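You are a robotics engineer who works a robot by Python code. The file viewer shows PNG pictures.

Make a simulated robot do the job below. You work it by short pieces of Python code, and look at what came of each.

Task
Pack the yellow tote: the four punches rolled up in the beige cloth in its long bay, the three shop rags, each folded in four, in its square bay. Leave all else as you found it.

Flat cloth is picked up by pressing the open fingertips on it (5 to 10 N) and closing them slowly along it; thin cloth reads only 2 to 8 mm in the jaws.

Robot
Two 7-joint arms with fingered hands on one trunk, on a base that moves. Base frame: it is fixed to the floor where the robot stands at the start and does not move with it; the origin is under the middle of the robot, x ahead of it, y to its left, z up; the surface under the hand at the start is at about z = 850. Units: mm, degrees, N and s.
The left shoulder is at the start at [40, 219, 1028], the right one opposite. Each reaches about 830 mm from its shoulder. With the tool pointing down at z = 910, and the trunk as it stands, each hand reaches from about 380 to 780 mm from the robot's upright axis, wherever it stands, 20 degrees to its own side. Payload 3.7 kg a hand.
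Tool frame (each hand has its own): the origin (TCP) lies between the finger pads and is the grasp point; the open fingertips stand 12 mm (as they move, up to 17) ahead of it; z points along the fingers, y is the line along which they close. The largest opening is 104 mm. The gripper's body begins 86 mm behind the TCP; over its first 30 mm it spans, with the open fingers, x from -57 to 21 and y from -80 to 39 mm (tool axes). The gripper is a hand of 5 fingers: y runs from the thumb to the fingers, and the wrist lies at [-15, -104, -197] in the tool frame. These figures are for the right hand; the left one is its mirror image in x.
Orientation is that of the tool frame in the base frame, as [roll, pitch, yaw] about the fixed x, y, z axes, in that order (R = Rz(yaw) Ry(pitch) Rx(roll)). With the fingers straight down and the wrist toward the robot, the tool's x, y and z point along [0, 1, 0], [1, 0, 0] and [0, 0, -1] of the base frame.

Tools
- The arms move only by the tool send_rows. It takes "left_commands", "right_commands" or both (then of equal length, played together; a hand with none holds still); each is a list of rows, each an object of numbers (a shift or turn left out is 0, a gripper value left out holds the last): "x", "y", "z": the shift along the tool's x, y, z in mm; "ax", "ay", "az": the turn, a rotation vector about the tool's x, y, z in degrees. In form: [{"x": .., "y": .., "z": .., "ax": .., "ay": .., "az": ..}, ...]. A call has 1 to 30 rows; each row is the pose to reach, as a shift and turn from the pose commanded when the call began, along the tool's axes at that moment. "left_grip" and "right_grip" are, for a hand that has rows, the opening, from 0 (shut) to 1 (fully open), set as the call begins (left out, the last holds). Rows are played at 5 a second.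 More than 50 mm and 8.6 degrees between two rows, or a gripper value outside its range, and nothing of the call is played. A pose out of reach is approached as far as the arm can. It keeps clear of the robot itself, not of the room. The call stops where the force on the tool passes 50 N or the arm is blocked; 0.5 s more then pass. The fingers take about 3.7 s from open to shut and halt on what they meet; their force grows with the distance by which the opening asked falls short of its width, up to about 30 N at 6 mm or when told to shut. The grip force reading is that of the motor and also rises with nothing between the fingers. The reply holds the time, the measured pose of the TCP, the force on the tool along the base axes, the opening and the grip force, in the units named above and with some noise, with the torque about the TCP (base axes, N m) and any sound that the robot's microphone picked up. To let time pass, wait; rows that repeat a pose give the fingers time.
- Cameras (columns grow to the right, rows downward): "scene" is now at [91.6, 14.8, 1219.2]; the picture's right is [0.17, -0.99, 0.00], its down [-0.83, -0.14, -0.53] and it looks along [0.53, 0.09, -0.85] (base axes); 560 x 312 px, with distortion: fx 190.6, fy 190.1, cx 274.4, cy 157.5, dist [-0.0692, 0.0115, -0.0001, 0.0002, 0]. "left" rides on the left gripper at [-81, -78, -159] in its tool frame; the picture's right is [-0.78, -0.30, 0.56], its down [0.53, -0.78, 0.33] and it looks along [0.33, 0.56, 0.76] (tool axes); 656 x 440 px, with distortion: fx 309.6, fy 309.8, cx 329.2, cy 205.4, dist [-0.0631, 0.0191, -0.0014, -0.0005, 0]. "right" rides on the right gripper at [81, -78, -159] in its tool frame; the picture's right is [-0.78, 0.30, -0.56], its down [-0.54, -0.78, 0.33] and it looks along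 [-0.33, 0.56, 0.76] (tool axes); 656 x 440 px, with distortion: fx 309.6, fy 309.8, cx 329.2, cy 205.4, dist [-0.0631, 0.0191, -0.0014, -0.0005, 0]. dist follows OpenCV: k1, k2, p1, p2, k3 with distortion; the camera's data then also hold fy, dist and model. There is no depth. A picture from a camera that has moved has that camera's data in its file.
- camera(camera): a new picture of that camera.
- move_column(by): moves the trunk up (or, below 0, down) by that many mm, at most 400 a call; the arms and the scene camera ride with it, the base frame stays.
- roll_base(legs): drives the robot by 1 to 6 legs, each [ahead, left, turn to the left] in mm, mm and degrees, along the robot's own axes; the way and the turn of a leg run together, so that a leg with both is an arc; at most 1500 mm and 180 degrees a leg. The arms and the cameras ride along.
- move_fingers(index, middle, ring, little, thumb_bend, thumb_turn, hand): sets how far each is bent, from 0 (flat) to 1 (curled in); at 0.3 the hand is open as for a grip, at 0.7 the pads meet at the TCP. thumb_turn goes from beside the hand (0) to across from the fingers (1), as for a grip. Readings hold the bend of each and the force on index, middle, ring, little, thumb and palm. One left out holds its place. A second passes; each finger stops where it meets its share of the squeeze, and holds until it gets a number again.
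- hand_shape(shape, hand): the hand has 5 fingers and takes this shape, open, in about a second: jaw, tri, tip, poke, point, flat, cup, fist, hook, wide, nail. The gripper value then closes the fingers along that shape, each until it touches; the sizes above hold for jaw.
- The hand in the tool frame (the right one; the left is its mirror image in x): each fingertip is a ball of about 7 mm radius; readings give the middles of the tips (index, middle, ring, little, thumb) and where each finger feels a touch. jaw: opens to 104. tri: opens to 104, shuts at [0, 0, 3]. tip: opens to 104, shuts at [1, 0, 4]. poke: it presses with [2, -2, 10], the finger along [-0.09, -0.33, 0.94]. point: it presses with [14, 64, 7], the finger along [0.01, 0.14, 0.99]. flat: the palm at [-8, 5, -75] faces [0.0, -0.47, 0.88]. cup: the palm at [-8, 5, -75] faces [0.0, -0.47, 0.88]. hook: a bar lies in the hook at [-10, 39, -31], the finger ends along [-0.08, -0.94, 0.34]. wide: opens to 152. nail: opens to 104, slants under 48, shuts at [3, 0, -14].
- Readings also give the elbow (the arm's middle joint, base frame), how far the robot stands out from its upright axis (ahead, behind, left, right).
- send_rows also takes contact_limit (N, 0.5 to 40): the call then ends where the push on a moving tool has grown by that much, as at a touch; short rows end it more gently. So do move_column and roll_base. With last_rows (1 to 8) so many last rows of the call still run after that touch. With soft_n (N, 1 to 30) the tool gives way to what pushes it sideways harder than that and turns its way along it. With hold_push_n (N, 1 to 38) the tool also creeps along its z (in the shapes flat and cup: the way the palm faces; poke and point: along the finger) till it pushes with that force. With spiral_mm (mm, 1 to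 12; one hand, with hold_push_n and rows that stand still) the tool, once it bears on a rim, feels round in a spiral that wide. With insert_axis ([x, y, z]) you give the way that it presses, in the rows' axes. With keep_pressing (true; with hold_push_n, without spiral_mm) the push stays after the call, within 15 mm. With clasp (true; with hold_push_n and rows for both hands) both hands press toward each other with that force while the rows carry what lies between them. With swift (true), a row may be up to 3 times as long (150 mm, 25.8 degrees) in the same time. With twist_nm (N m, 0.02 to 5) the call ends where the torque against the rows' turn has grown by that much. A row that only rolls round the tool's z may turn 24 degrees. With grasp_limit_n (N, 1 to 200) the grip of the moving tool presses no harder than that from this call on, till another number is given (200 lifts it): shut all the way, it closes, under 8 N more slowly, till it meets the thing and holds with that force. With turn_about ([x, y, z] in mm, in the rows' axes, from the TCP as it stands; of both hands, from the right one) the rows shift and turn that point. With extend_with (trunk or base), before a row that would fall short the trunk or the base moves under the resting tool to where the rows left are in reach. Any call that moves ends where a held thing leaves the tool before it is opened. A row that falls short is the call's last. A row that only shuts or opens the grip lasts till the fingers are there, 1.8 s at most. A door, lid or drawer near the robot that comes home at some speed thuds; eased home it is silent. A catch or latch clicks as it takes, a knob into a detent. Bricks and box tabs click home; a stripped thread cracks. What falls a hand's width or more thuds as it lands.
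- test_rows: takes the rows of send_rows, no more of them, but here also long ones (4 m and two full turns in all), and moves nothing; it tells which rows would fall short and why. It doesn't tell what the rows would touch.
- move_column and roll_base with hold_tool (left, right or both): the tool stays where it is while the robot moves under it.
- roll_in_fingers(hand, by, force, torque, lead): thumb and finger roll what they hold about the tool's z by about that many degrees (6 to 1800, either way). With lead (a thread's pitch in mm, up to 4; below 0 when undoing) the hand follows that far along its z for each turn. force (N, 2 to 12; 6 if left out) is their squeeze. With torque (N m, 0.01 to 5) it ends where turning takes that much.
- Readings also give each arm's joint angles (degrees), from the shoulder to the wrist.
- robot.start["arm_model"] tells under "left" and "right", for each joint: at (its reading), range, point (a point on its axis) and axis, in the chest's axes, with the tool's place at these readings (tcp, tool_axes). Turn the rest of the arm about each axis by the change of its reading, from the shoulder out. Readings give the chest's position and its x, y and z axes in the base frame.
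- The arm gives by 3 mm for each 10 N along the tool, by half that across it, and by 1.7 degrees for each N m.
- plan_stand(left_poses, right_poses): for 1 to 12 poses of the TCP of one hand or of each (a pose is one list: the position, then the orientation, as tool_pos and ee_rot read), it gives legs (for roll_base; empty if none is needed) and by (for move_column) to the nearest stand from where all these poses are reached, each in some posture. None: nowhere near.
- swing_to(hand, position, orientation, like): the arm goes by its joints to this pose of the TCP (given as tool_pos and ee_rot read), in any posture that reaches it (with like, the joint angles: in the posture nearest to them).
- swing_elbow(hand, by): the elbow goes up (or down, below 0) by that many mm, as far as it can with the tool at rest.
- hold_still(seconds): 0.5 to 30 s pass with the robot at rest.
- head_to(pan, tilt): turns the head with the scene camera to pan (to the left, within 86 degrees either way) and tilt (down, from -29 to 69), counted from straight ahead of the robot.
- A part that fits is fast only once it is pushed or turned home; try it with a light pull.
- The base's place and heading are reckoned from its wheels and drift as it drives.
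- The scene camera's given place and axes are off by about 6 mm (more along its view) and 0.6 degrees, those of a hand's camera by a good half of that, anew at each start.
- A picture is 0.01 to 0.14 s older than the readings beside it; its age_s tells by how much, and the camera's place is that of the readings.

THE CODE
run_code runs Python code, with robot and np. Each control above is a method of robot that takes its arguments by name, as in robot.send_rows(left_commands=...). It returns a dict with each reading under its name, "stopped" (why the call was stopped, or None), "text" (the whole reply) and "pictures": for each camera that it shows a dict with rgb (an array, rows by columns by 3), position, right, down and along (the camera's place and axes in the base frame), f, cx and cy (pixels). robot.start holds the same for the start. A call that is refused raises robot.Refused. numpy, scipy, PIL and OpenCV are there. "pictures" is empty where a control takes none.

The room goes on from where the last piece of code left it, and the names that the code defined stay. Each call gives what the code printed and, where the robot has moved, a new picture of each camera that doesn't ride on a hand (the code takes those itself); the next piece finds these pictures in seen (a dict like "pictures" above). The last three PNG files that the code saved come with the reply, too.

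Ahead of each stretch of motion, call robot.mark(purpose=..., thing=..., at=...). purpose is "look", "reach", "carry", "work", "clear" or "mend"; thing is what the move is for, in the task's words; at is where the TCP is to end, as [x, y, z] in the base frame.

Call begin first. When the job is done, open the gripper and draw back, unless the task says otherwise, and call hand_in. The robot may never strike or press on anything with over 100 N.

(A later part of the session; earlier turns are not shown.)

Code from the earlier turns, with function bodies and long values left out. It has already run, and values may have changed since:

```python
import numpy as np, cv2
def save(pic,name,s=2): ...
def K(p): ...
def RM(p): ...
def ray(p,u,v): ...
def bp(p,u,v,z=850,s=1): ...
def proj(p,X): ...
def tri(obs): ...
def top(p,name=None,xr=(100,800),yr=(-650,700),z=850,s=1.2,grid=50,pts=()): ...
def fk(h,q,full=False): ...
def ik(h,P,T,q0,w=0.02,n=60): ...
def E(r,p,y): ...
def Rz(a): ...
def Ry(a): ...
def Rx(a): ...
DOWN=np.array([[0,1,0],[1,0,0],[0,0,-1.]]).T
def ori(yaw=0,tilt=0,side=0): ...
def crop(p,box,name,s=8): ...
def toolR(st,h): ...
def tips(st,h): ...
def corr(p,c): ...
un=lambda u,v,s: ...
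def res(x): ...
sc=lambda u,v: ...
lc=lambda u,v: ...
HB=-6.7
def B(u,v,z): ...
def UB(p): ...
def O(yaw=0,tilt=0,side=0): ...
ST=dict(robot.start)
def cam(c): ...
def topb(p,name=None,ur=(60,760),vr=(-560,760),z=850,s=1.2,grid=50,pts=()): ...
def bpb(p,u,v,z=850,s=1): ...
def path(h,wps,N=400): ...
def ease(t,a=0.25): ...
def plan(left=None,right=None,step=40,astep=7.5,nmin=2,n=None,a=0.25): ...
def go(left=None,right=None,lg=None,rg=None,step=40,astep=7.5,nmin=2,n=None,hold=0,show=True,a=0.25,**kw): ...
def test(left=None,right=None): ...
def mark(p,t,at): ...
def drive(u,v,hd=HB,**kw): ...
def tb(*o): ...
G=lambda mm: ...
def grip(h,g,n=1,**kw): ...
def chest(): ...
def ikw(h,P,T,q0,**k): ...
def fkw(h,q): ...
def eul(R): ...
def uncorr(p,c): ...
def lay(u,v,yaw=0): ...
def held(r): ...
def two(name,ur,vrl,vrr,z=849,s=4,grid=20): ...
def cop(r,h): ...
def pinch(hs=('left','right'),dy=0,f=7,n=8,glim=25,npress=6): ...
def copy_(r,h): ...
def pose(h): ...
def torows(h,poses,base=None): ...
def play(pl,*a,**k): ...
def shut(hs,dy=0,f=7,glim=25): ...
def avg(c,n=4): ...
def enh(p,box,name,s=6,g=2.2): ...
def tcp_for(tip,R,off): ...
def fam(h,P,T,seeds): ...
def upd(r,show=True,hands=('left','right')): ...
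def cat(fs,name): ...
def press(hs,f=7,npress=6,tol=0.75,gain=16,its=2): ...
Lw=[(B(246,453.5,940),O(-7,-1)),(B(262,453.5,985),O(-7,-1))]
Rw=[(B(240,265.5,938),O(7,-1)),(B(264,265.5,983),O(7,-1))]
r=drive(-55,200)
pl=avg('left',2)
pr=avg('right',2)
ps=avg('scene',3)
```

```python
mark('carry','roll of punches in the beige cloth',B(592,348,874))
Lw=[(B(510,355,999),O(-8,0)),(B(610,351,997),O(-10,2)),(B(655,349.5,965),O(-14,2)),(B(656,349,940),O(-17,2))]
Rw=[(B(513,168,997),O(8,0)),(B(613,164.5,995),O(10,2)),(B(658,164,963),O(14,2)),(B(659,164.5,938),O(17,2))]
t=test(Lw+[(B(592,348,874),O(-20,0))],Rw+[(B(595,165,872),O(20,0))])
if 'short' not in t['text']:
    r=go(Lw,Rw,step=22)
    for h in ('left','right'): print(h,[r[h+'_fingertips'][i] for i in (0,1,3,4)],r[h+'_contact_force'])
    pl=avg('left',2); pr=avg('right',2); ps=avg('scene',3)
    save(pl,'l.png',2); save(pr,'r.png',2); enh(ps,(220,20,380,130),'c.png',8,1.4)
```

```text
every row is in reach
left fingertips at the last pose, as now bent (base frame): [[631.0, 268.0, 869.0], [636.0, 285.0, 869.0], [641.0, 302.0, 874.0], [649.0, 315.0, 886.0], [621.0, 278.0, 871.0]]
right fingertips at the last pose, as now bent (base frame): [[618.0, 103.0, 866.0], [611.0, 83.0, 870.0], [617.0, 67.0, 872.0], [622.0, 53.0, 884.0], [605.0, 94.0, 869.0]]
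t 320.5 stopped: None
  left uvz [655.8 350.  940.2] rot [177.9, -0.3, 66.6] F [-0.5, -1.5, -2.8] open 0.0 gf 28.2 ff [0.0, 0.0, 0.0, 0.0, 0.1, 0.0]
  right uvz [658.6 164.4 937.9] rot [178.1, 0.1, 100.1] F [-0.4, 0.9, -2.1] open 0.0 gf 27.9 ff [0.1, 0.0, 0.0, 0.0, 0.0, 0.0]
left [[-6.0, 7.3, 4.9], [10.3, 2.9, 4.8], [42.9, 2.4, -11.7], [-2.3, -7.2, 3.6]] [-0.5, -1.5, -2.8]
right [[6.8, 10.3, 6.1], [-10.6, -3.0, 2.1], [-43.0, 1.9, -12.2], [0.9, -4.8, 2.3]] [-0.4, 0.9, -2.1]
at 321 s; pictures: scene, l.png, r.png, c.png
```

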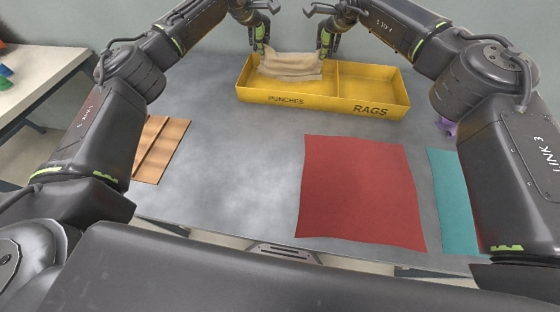

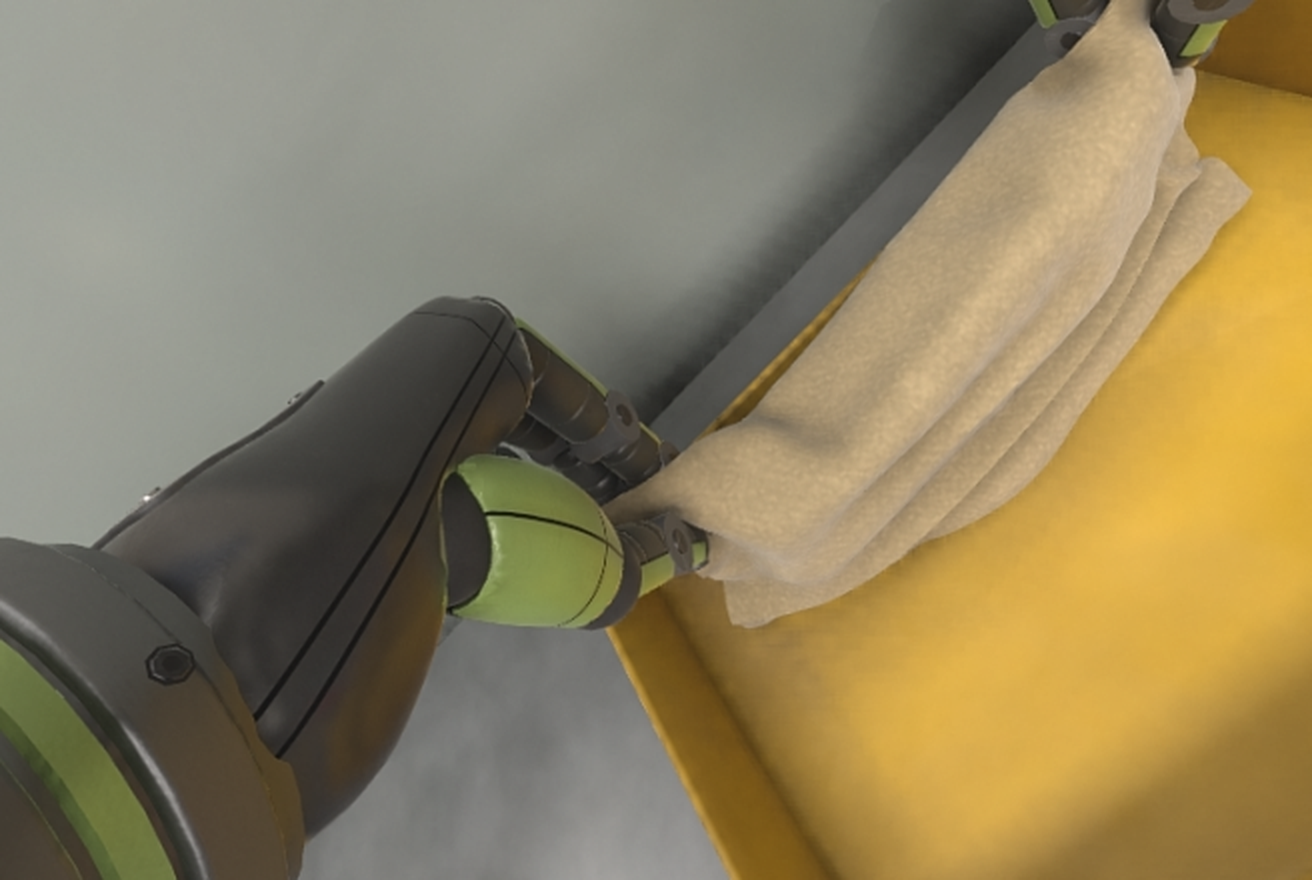

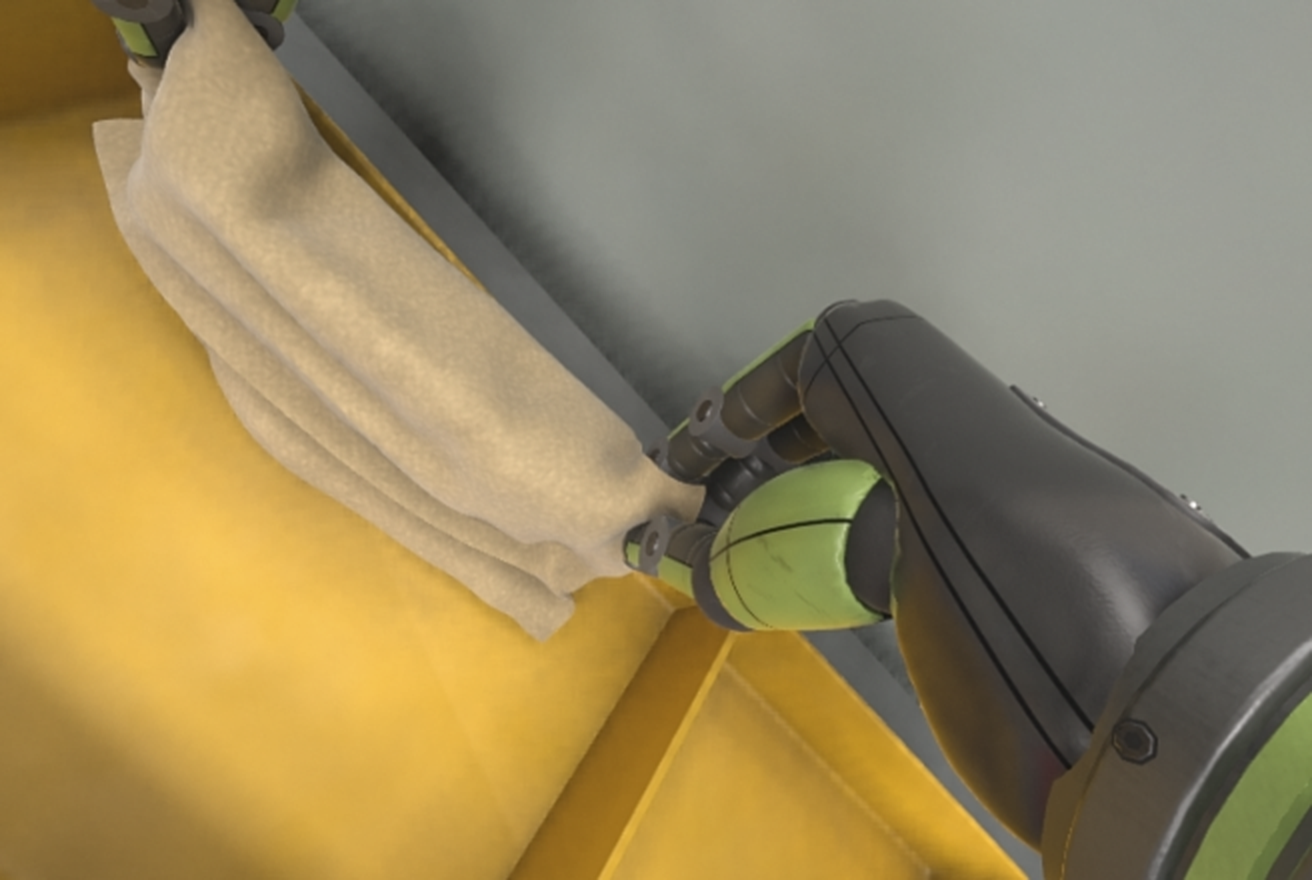

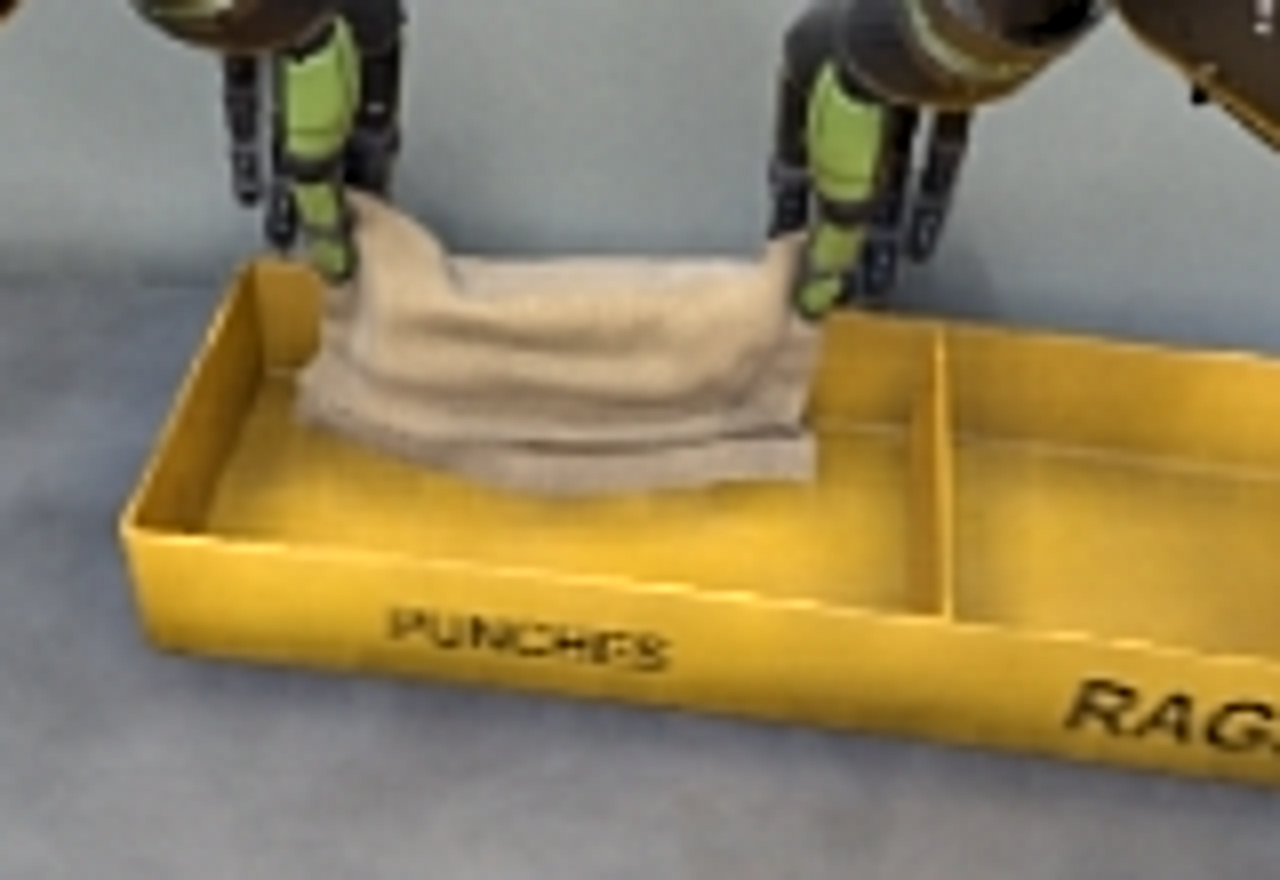

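```python
print('L wall floor',[bpb(pl,*p,853,2).tolist() for p in [(662,592),(745,730),(835,878)]],'rim',[bpb(pl,*p,907,2).tolist() for p in [(610,635),(675,760),(735,878)]])
print('R div floor',[bpb(pr,*p,853,2).tolist() for p in [(672,612),(590,750),(510,878)]],'rim',[bpb(pr,*p,907,2).tolist() for p in [(728,638),(665,760),(605,878)]])
print(UB(tips(ST,'left')[3]),UB(tips(ST,'right')[3]))
print('tail',tb((pr,545,640,2),(ps,220+812/8,20+480/8,1)),tb((pr,545,640,2),(pl,1250,192,2)))
```

```text
L wall floor [[690.1, 400.0, 853.0], [620.2, 402.2, 853.0], [564.3, 403.8, 853.0]] rim [[662.2, 403.4, 907.0], [612.8, 404.4, 907.0], [576.7, 405.8, 907.0]]
R div floor [[688.1, 105.0, 853.0], [619.3, 103.9, 853.0], [570.1, 104.2, 853.0]] rim [[667.1, 105.7, 907.0], [618.1, 105.4, 907.0], [581.3, 104.6, 907.0]]
[670.  390.5 952.2] [672.5 123.7 950.2]
tail (array([636.1, 147.5, 859.5]), [0.3, 0.3]) (array([623.2, 156.6, 886. ]), [3.4, 3.4])
at 321 s; pictures: none, as the robot has not moved
```

```python
Lw=[(B(642,348.5,927),O(-18,1)),(B(612,348,911),O(-19,0)),(B(590,347.5,897),O(-20,0))]
Rw=[(B(645,163.5,925),O(18,1)),(B(615,163.5,909),O(19,0)),(B(593,163.5,895),O(20,0))]
r=go(Lw,Rw,step=9)
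for h in ('left','right'): print(h,[r[h+'_fingertips'][i] for i in (0,1,3,4)],r[h+'_contact_force'])
pl=avg('left',2); pr=avg('right',2); ps=avg('scene',3)
save(pl,'l.png',2); save(pr,'r.png',2); enh(ps,(220,20,380,130),'c.png',8,1.4)
```

```text
t 323.8 stopped: None
  left uvz [589.3 347.  897.5] rot [-179.9, 0.3, 63.1] F [0.1, -0.8, -2.0] open 0.0 gf 28.1 ff [0.0, 0.1, 0.0, 0.1, 0.1, 0.1]
  right uvz [593.2 162.8 895.2] rot [179.8, 0.0, 103.2] F [0.1, 0.0, -1.7] open 0.0 gf 28.3 ff [0.0, 0.0, 0.1, 0.0, 0.0, 0.0]
left [[-6.0, 7.3, 4.9], [10.3, 2.9, 4.8], [42.9, 2.4, -11.7], [-2.3, -7.2, 3.6]] [0.1, -0.8, -2.0]
right [[6.8, 10.3, 6.1], [-10.6, -3.0, 2.1], [-43.0, 1.9, -12.2], [0.9, -4.8, 2.3]] [0.1, 0.0, -1.7]
at 324 s; pictures: scene, l.png, r.png, c.png
```

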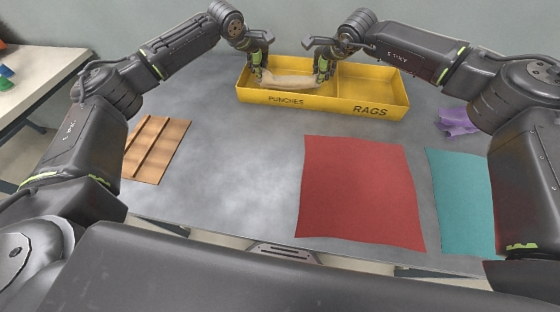

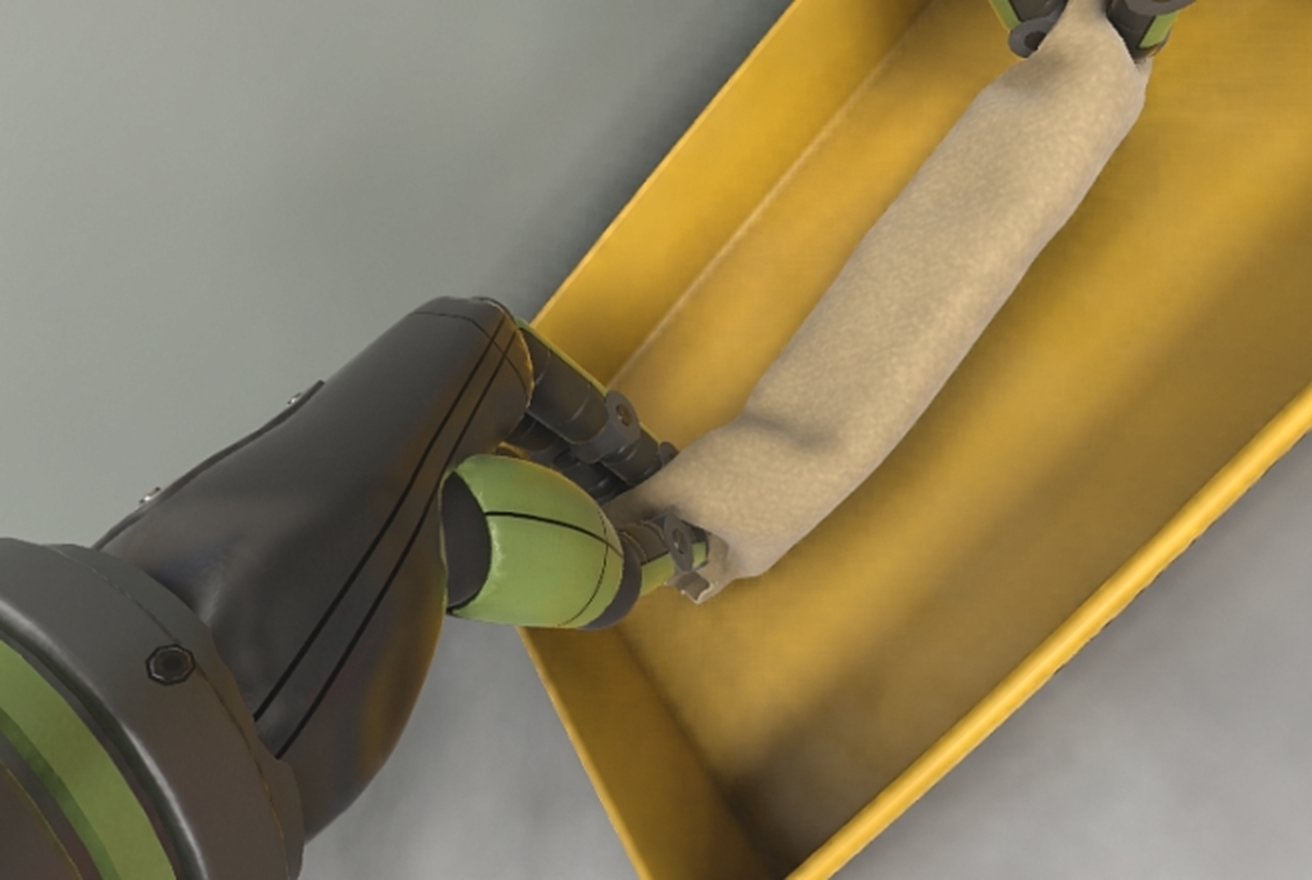

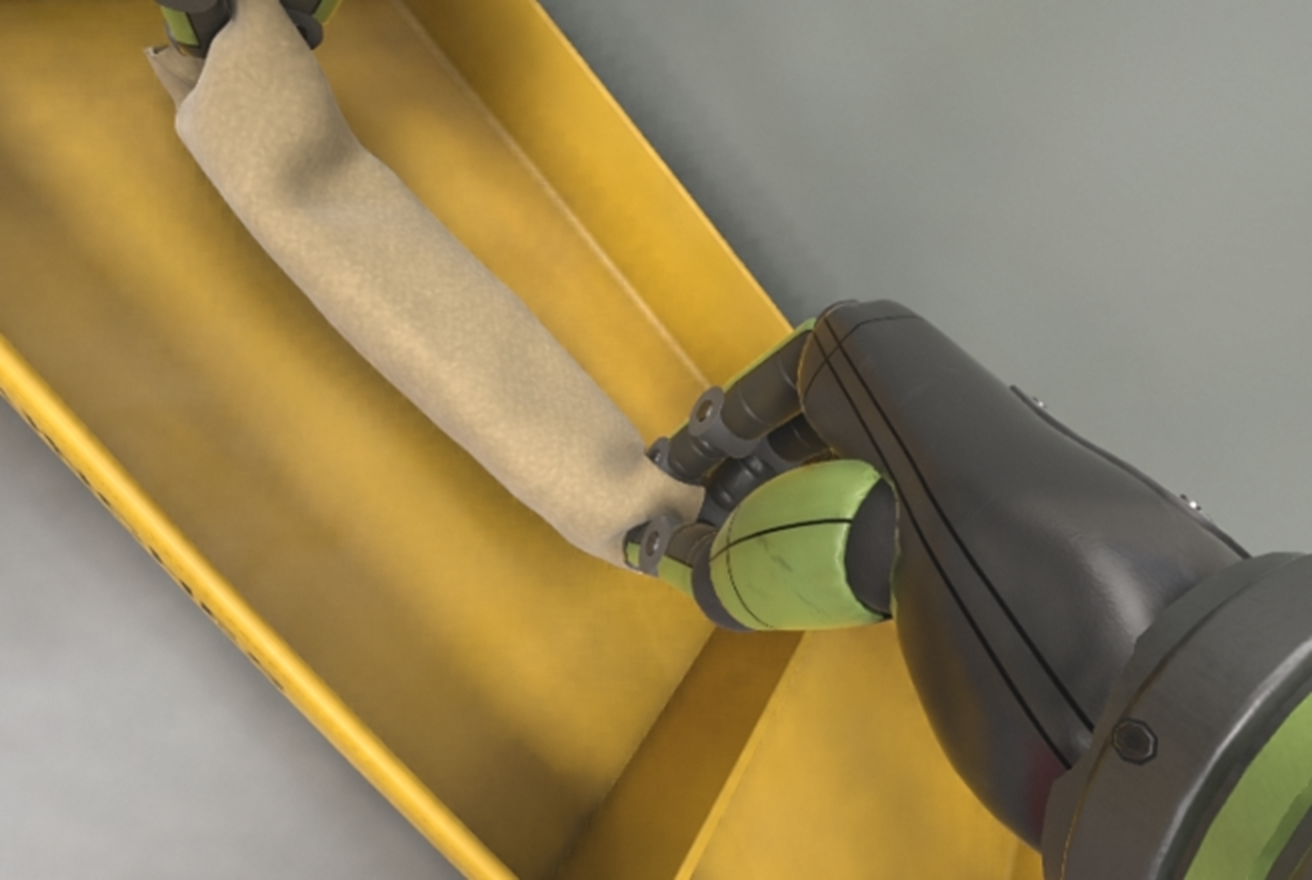

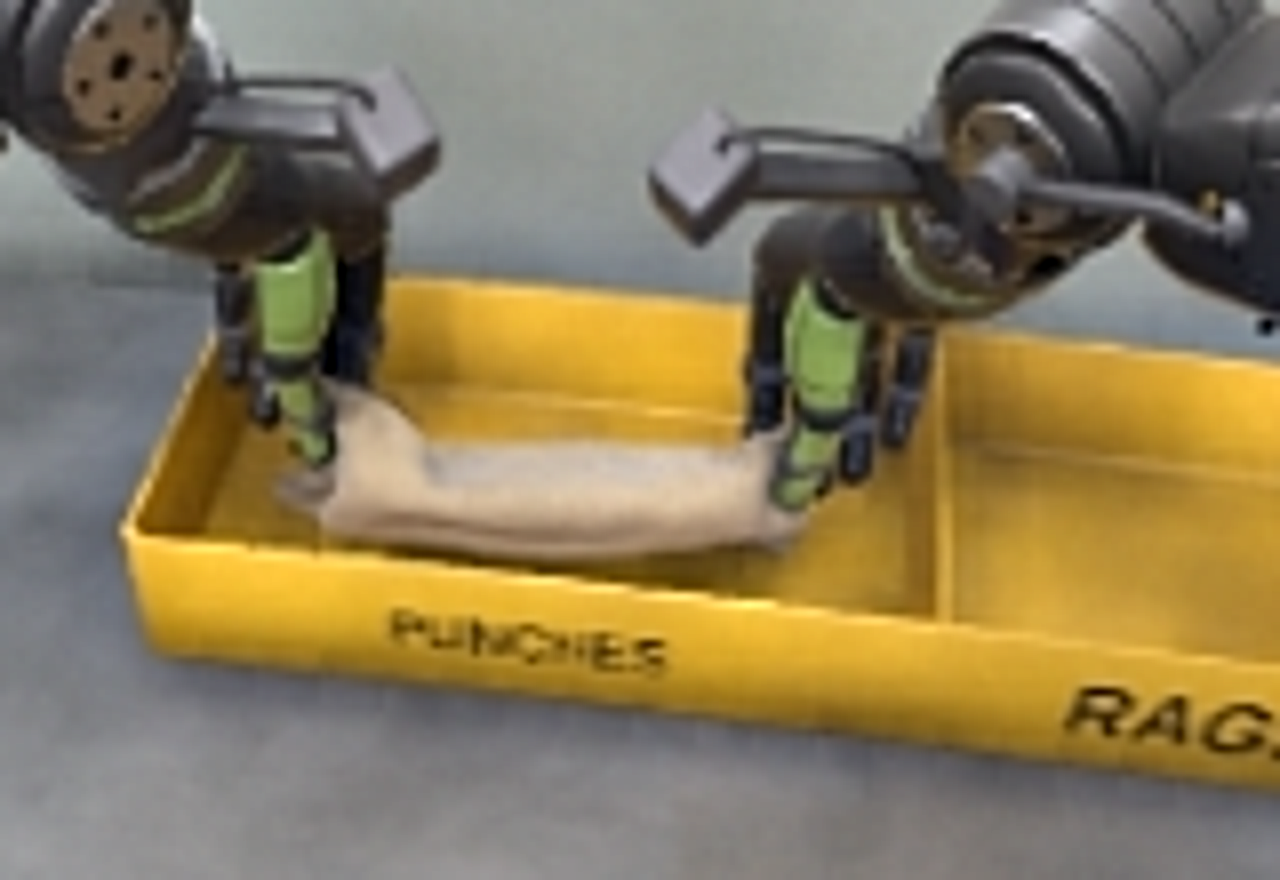

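```python
r=go([(B(579,347,877),O(-20,0))],[(B(582,163.5,875),O(20,0))],step=6,hold=1)
print(r.get('left_mean force'),r.get('right_mean force'))
mark('clear','roll of punches in the beige cloth',B(570,347,940))
r=grip(('left','right'),G(34),n=1)
r=go([(B(579,347,905),O(-20,0)),(B(565,347,945),O(-18,0))],[(B(582,163.5,903),O(20,0)),(B(568,163.5,943),O(18,0))],step=16)
pl=avg('left',3); pr=avg('right',3); ps=avg('scene',3)
save(pl,'l.png',2); save(pr,'r.png',2); enh(ps,(220,20,380,130),'c.png',8,1.4)
```

```text
t 325.8 stopped: None
  left uvz [578.8 347.3 877.5] rot [-179.9, 0.4, 63.1] F [0.0, -0.5, -0.4] open 0.0 gf 28.1 ff [0.0, 0.1, 0.0, 0.1, 0.0, 0.0]
  right uvz [581.2 163.4 875.6] rot [179.8, 0.1, 103.6] F [0.1, -0.2, -0.3] open 0.0 gf 28.5 ff [0.0, 0.0, 0.0, 0.0, 0.0, 0.0]
None None
t 328.3 stopped: None
  left uvz [579.4 347.3 876.6] rot [-179.9, 0.0, 63.1] F [-0.2, -0.2, -0.3] open 34.4 gf 0.0 ff [0.1, 0.0, 0.1, 0.0, 0.0, 0.1]
  right uvz [582.8 164.2 874.5] rot [179.9, 0.1, 103.7] F [-0.1, -0.5, 0.0] open 35.3 gf 0.0 ff [0.2, 0.0, 0.0, 0.0, 0.0, 0.0]
t 329.9 stopped: None
  left uvz [565.3 347.1 945. ] rot [180.0, 0.1, 65.4] F [-0.2, -0.3, -0.5] open 34.4 gf 0.1 ff [0.1, 0.0, 0.0, 0.0, 0.1, 0.0]
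  right uvz [567.9 162.8 942.9] rot [-179.7, 0.0, 101.3] F [-0.1, -0.3, 0.2] open 35.3 gf 0.0 ff [0.0, 0.1, 0.1, 0.0, 0.0, 0.0]
at 330 s; pictures: scene, l.png, r.png, c.png
```

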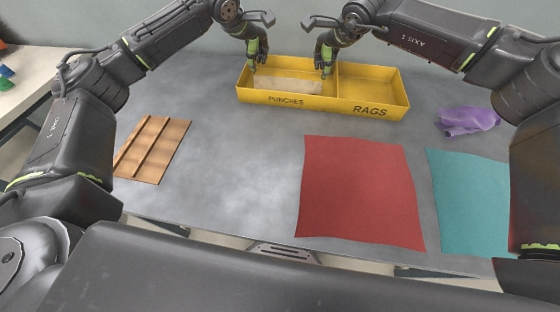

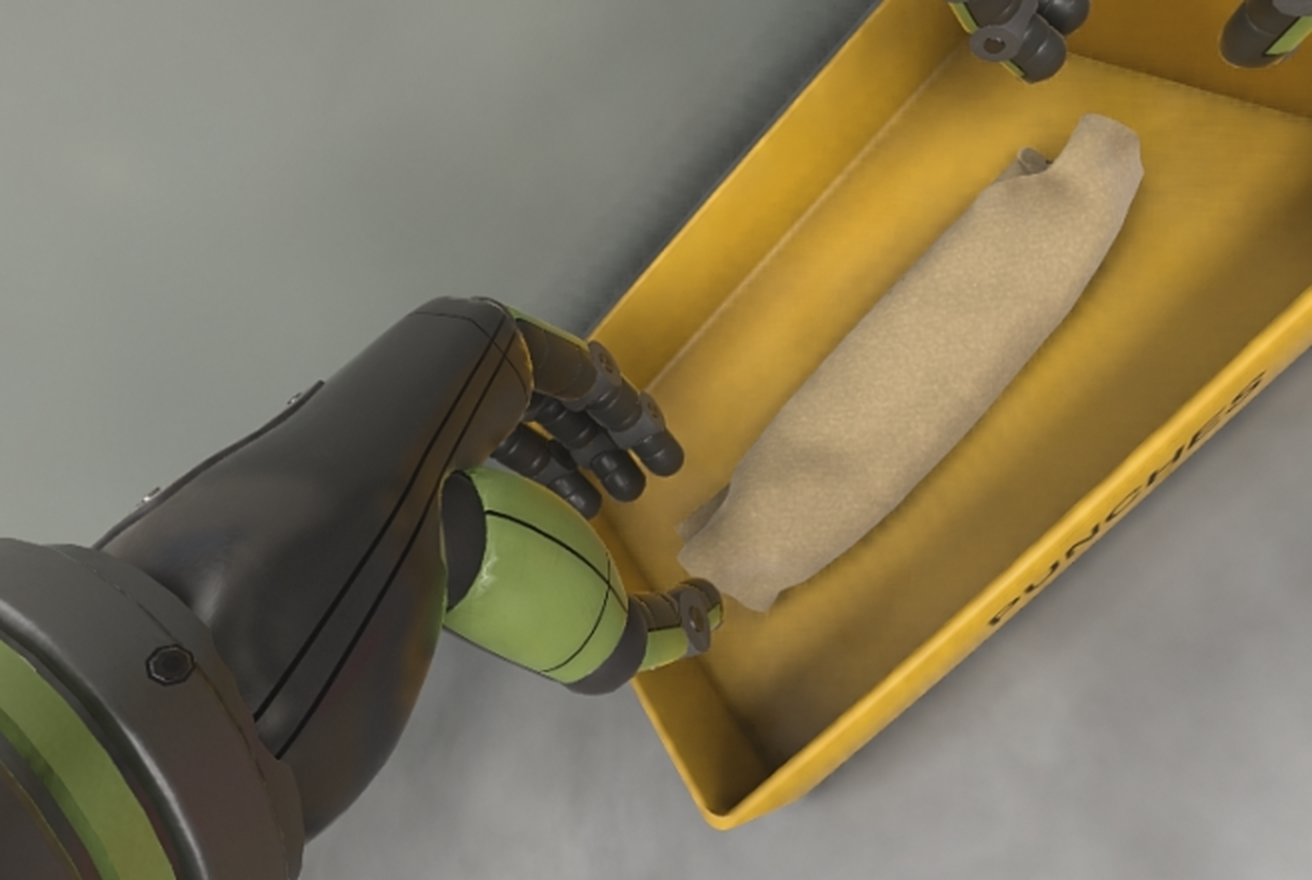

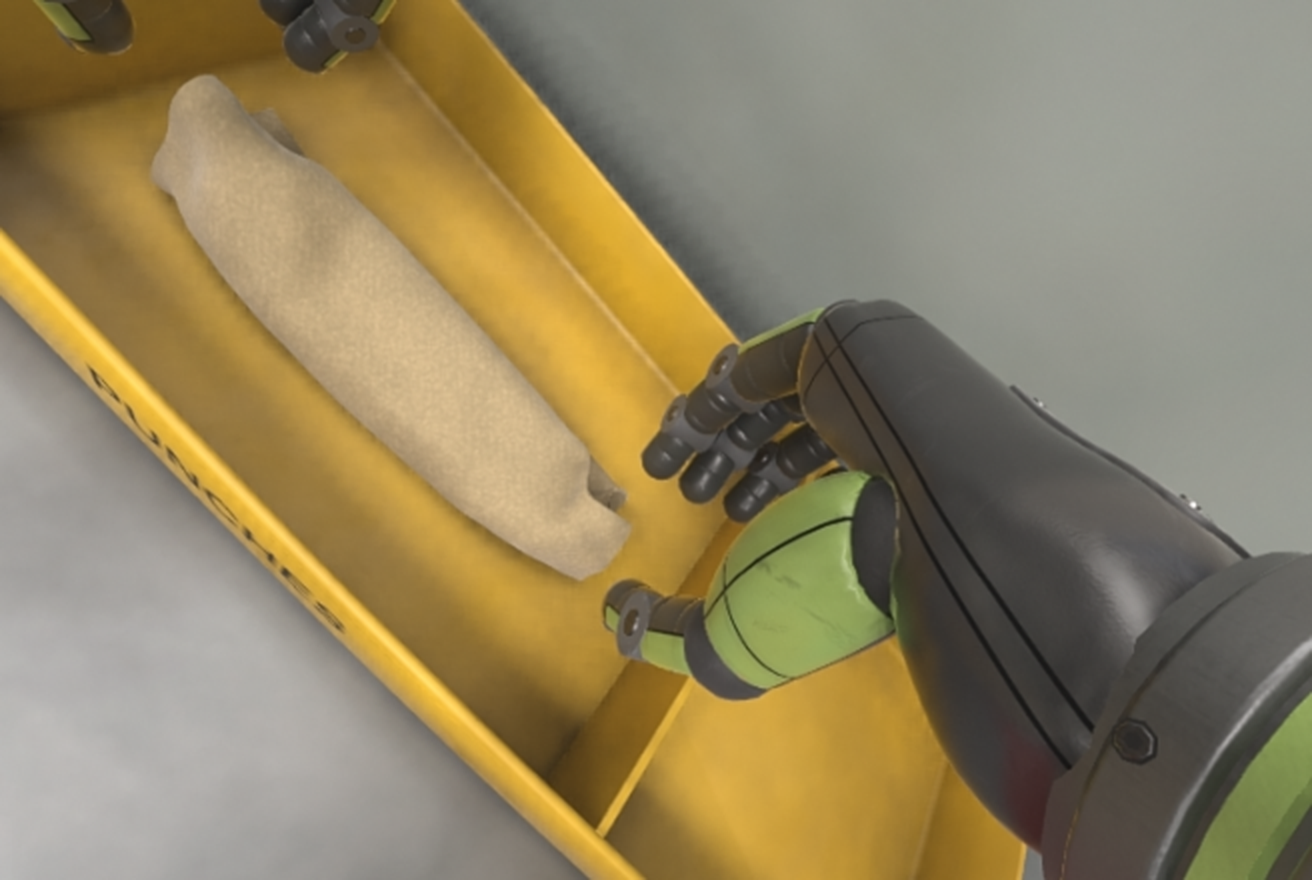

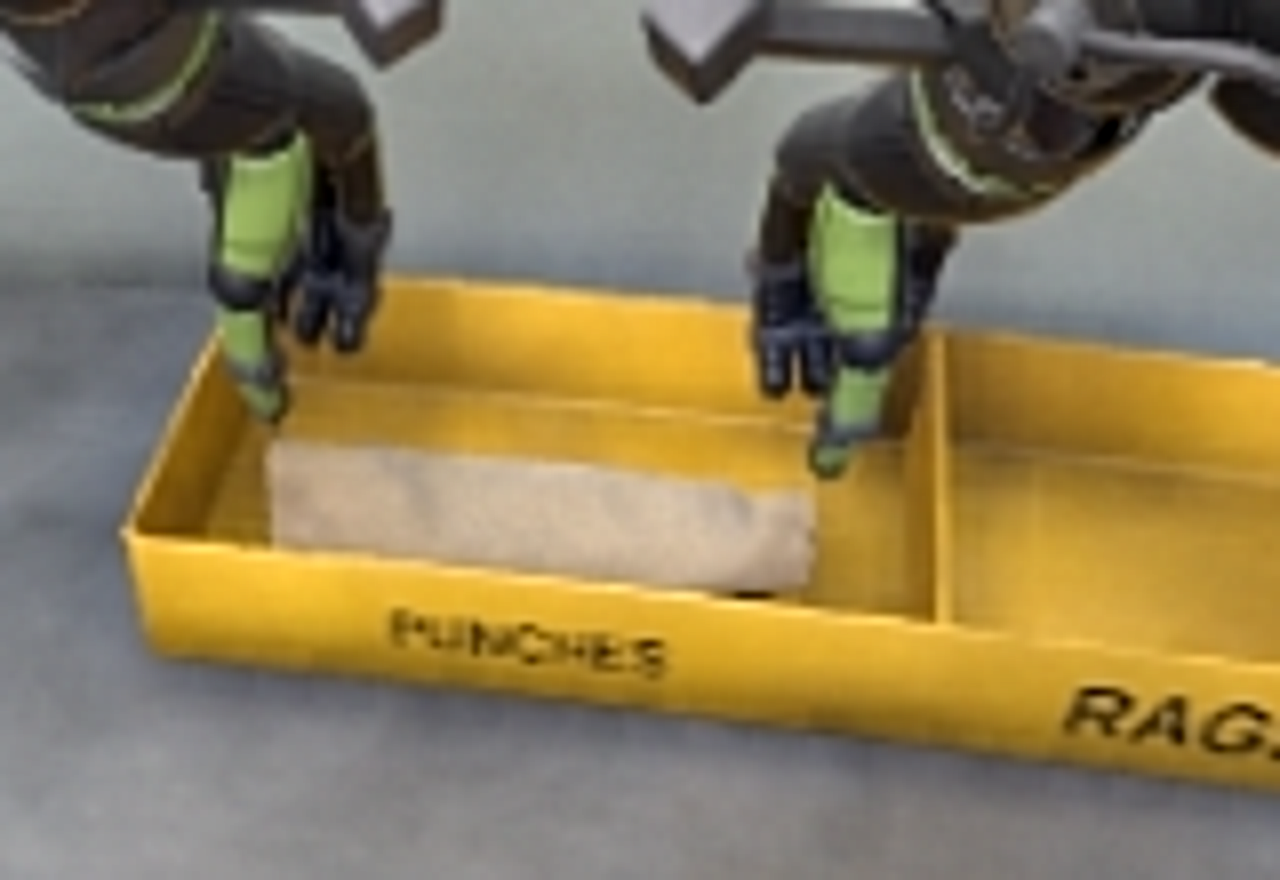

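```python
def tq(Lw,Rw):
    pl=plan(Lw,Rw,step=60,astep=12)
    r=robot.test_rows(**{h+'_commands':torows(h,p[:30]) for h,p in pl.items()})
    return ' | '.join(l for l in r['text'].split('\n') if 'fingertips' not in l)
Rl=O(-22,0,8); print('side sign: left wrist',UB(Rl@np.array([15,-104,-197.])),'vs',UB(O(-22,0,0)@np.array([15,-104,-197.])))
for psi,lean in ((22,0),(30,0),(40,0),(50,0),(22,8),(15,12)):
    for D in (130,115,100,85):
        sl=lean if UB(O(0,0,lean)@np.array([0,0,-100.]))[1]>0 else -lean
        s=tq([(B(500,215+D/2,960),O(-psi,0,sl))],[(B(500,215-D/2,960),O(psi,0,-sl))])
        print(psi,lean,D,s[:230])
```

```text
side sign: left wrist [-101.1   27.3  197.2] vs [-90.8  52.9 197. ]
22 0 130 every row is in reach
22 0 115 every row is in reach
22 0 100 every row is in reach
22 0 85 every row is in reach
30 0 130 every row is in reach
30 0 115 every row is in reach
30 0 100 every row is in reach
30 0 85 every row is in reach
40 0 130 every row is in reach
40 0 115 every row is in reach
40 0 100 every row is in reach
40 0 85 every row is in reach
50 0 130 every row is in reach
50 0 115 every row is in reach
50 0 100 every row is in reach
50 0 85 every row is in reach
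22 8 130 every row is in reach
22 8 115 every row is in reach
22 8 100 every row is in reach
22 8 85 every row is in reach
15 12 130 every row is in reach
15 12 115 every row is in reach
15 12 100 every row is in reach
15 12 85 every row is in reach
at 330 s; pictures: scene
```

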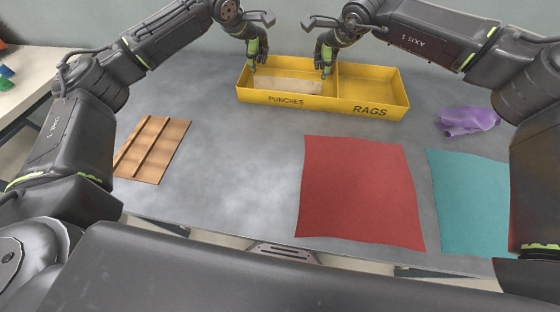

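```python
mark('reach','red rag',B(420,150,945))
r=drive(-200,10)
ps=avg('scene',6); save(ps,'s.png',3)
topb(ps,'t.png',ur=(60,720),vr=(-560,260),z=850,s=1.5,grid=50)
```

```text
t 332.8 stopped: None
  left uvz [419.  161.1 945.2] rot [-179.9, 0.0, 65.7] F [-0.5, -0.1, -0.3] open 34.4 gf 0.0 ff [0.0, 0.0, 0.1, 0.0, 0.0, 0.0]
  right uvz [422.9 -22.4 942.8] rot [-179.9, -0.3, 101.7] F [-0.1, -0.5, 0.1] open 35.3 gf 0.0 ff [0.1, 0.0, 0.0, 0.0, 0.0, 0.0]
base [-201.6    8.9    0. ] -6.8
at 333 s; pictures: scene, s.png, t.png
```

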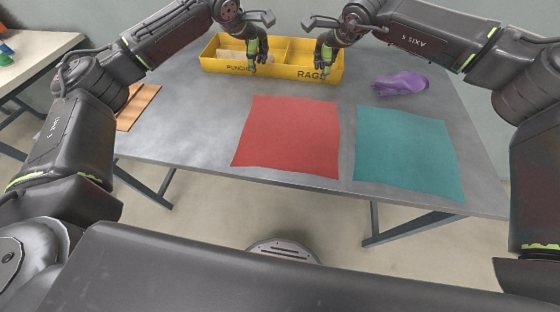

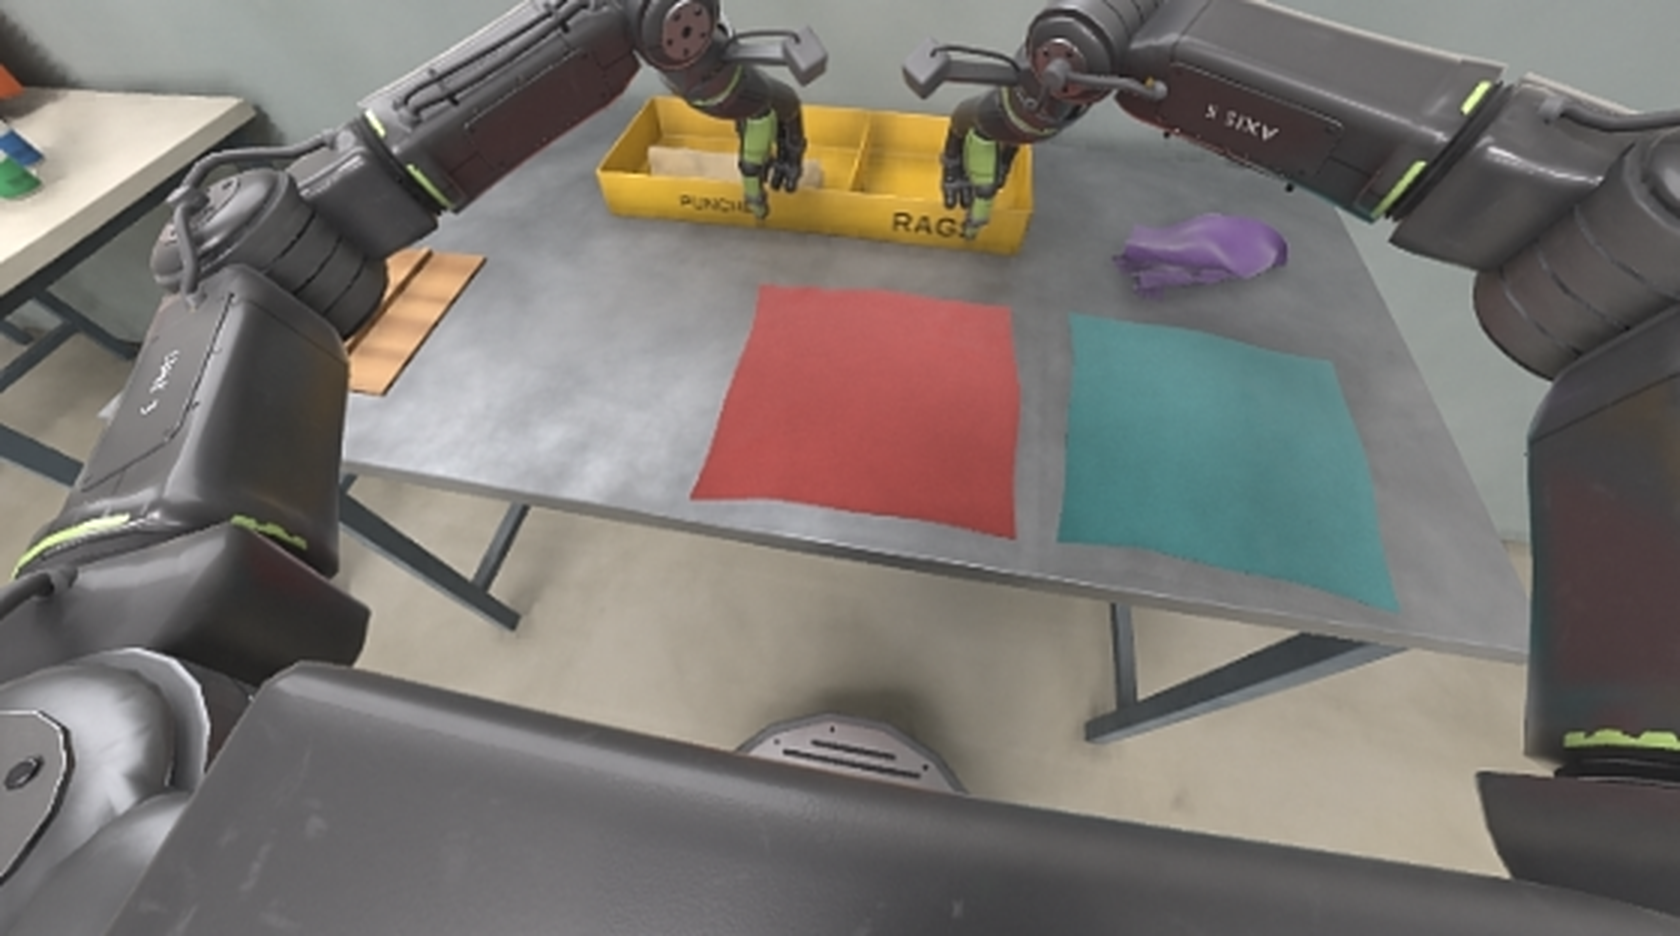

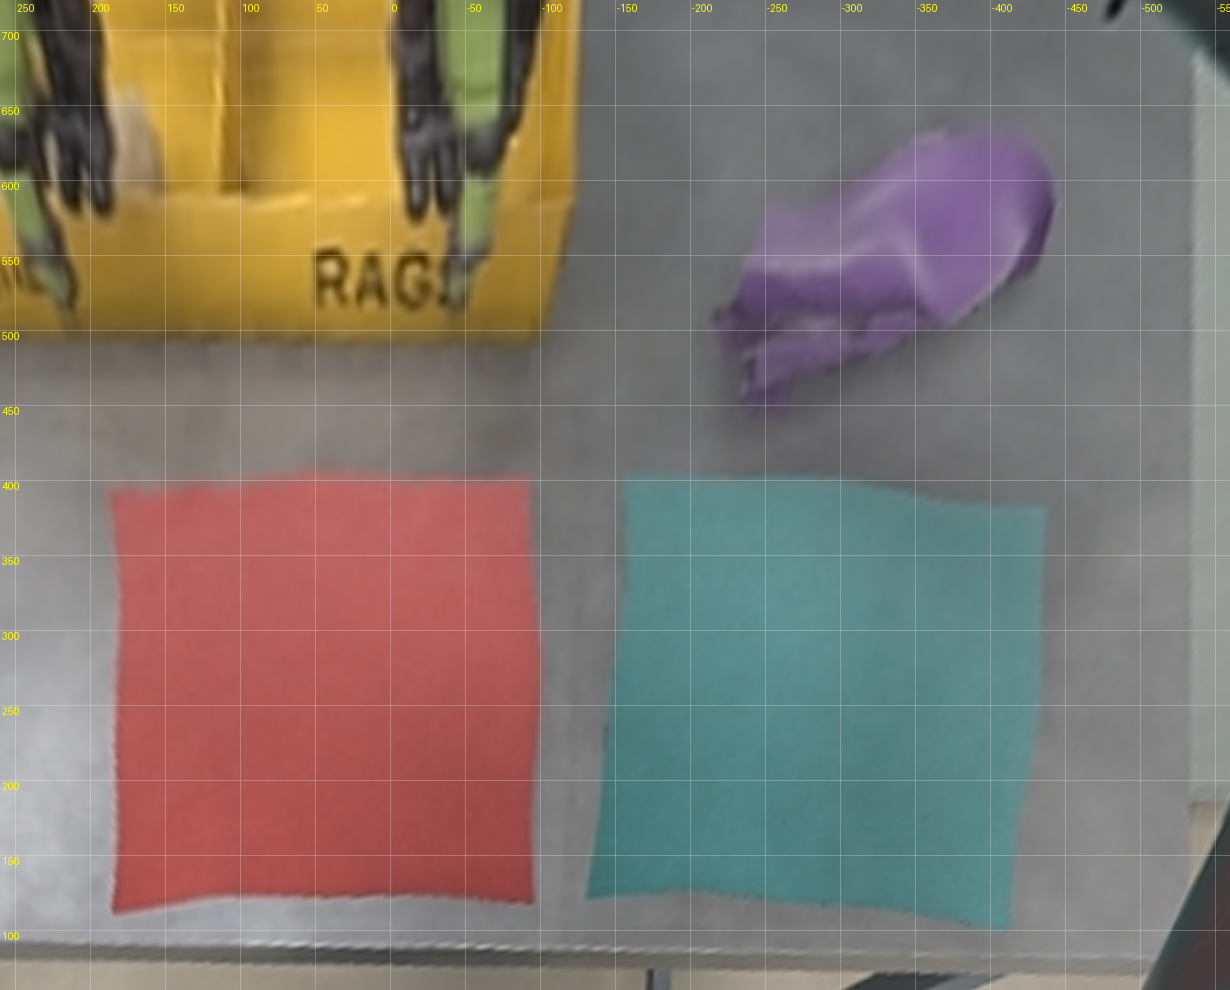

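```python
def pair(c,phi,D,z,psi=0,tilt=0,lean=0,dz=-2,y=0):
    "both TCPs about bench point c; phi heading; psi inward yaw; lean outward"
    a=np.radians(phi); ey=np.array([np.cos(a),np.sin(a)]); ex=np.array([-np.sin(a),np.cos(a)]); c=np.array(c,float)+y*ey
    l=c+ex*D/2; r_=c-ex*D/2
    T=Rz(phi+HB)@Ry(-tilt)
    return (B(l[0],l[1],z),T@Rz(-psi)@Rx(-lean)@DOWN),(B(r_[0],r_[1],z+dz),T@Rz(psi)@Rx(lean)@DOWN)
def LR(ps_): return [p[0] for p in ps_],[p[1] for p in ps_]
def chain(h,wps,n=30):
    f=path(h,wps); q=np.array(ST[h+'_joint angles'],float)
    for t in np.linspace(0,1,n+1)[1:]:
        P,R=f(t); q,e=ikw(h,P,R,q); p,_,pts=fkw(h,q)
        if int(round(t*n))%3==0: print('  ',h,UB(P).round(),q.round(),'e',round(e,1),'wrist',UB(pts[5]).round(),'elbow',UB(pts[3]).round())
print(UB(pair((0,0),0,100,0,0,0,10)[0][1]@np.array([0,0,-100.])))
C=(295,40); phi=40
seq=[pair((255.5,41.5),1.5,247,863),pair((262,42),3,247,960),pair(C,phi,247,1010,5,0,y=85),pair(C,phi,247,985,5,8,y=60),pair(C,phi,247,872,5,30,y=-55)]
L,R_=LR(seq); chain('left',L); chain('right',R_); print(tq(L,R_))
seq=[pair(C,phi-90,110,863,20,0,9)]
L,R_=LR(seq); chain('left',L,6); chain('right',R_,6); print(tq(L,R_))
```

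```text
[-0.  17.4 98.5]
   left [338. 163. 889.] [ 78.  45. -76. 107.  54. -74.  53.] e 0.0 wrist [ 238.  194. 1087.] elbow [  76.  437. 1052.]
   left [280. 164. 867.] [ 74.  49. -78. 121.  47. -81.  69.] e 0.0 wrist [ 176.  184. 1064.] elbow [  59.  452. 1041.]
   left [253. 165. 863.] [ 73.  50. -78. 127.  45. -86.  76.] e 0.1 wrist [ 148.  178. 1060.] elbow [  54.  455. 1037.]
   left [253. 165. 906.] [ 78.  49. -75. 127.  51. -91.  75.] e 0.0 wrist [ 148.  176. 1103.] elbow [  61.  453. 1056.]
   left [257. 166. 969.] [ 86.  47. -70. 124.  60. -98.  75.] e 0.4 wrist [ 152.  173. 1166.] elbow [  73.  444. 1087.]
   left [ 276.  185. 1004.] [  94.   41.  -73.  116.   62. -112.   93.] e 0.5 wrist [ 178.  148. 1202.] elbow [  96.  417. 1119.]
   left [267. 178. 992.] [ 102.   38.  -87.  120.   63. -112.  108.] e 0.1 wrist [ 158.  118. 1178.] elbow [ 100.  404. 1151.]
   left [237. 152. 953.] [ 109.   28. -105.  128.   61. -112.  129.] e 0.0 wrist [ 104.   73. 1115.] elbow [ 118.  357. 1185.]
   left [206. 127. 914.] [ 113.   11. -119.  131.   64. -112.  151.] e 0.0 wrist [  57.   33. 1052.] elbow [ 137.  267. 1210.]
   left [174.  99. 872.] [ 111.   -8. -127.  128.   71. -112.  169.] e 0.3 wrist [ 14.  -3. 992.] elbow [ 139.  166. 1198.]
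   right [330. -56. 881.] [  97.   31. -101.  104. -122.   67. -106.] e 0.0 wrist [ 229.  -87. 1079.] elbow [ 125. -357. 1124.]
   right [272. -77. 862.] [  95.   35. -103.  118. -129.   75.  -91.] e 0.4 wrist [ 168.  -97. 1060.] elbow [ 113. -380. 1116.]
   right [259. -82. 872.] [  97.   36. -103.  122. -128.   78.  -89.] e 0.2 wrist [ 155. -100. 1069.] elbow [ 109. -385. 1121.]
   right [268. -81. 957.] [ 106.   37.  -96.  119. -114.   80.  -98.] e 0.0 wrist [ 165. -102. 1154.] elbow [ 100. -388. 1165.]
   right [314. -62. 983.] [ 106.   34.  -94.  106. -109.   73. -117.] e 0.0 wrist [ 216. -101. 1180.] elbow [ 108. -374. 1169.]
   right [ 392.  -24. 1001.] [ 102.   24.  -90.   79.  -95.   63. -154.] e 0.1 wrist [ 313.  -93. 1198.] elbow [ 135. -323. 1159.]
   right [ 439.   -0. 1008.] [  97.   18.  -80.   65.  -98.   64. -169.] e 35.4 wrist [ 356.  -95. 1201.] elbow [ 149. -292. 1134.]
   right [408. -26. 967.] [  98.   31.  -95.   84.  -93.   42. -168.] e 0.0 wrist [ 316. -136. 1139.] elbow [ 124. -358. 1135.]
   right [371. -57. 920.] [  91.   44.  -97.  102. -118.   28. -151.] e 0.1 wrist [ 257. -185. 1063.] elbow [  84. -420. 1096.]
   right [332. -90. 870.] [  73.   55.  -89.  112. -145.   20. -138.] e 0.0 wrist [ 204. -229.  990.] elbow [  32. -462. 1037.]
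right hand would fall short: row 19, 20, 21 (row 19: joint 7 at its end (1 is at the shoulder); short by 13.0 mm and 3.0 degrees; another posture of the arm reaches the last pose; with extend_with the robot looks for a place from which the rows are in reach)
   left [378. 118. 904.] [ 78.  36. -70.  83.  83. -65.   2.] e 0.0 wrist [ 326.  210. 1102.] elbow [ 106.  397. 1049.]
   left [337.  75. 863.] [ 73.  30. -69.  76.  97. -69. -28.] e 0.0 wrist [ 344.  189. 1056.] elbow [ 116.  370. 1020.]
   right [338.  -9. 902.] [  98.   21. -100.   99. -122.   76.  -88.] e 0.0 wrist [ 228.  -29. 1096.] elbow [ 144. -308. 1134.]
   right [253.   5. 861.] [  93.   14. -101.  111. -125.   97.  -49.] e 0.0 wrist [ 140.   17. 1054.] elbow [ 156. -271. 1106.]
every row is in reach
at 333 s; pictures: scene
```

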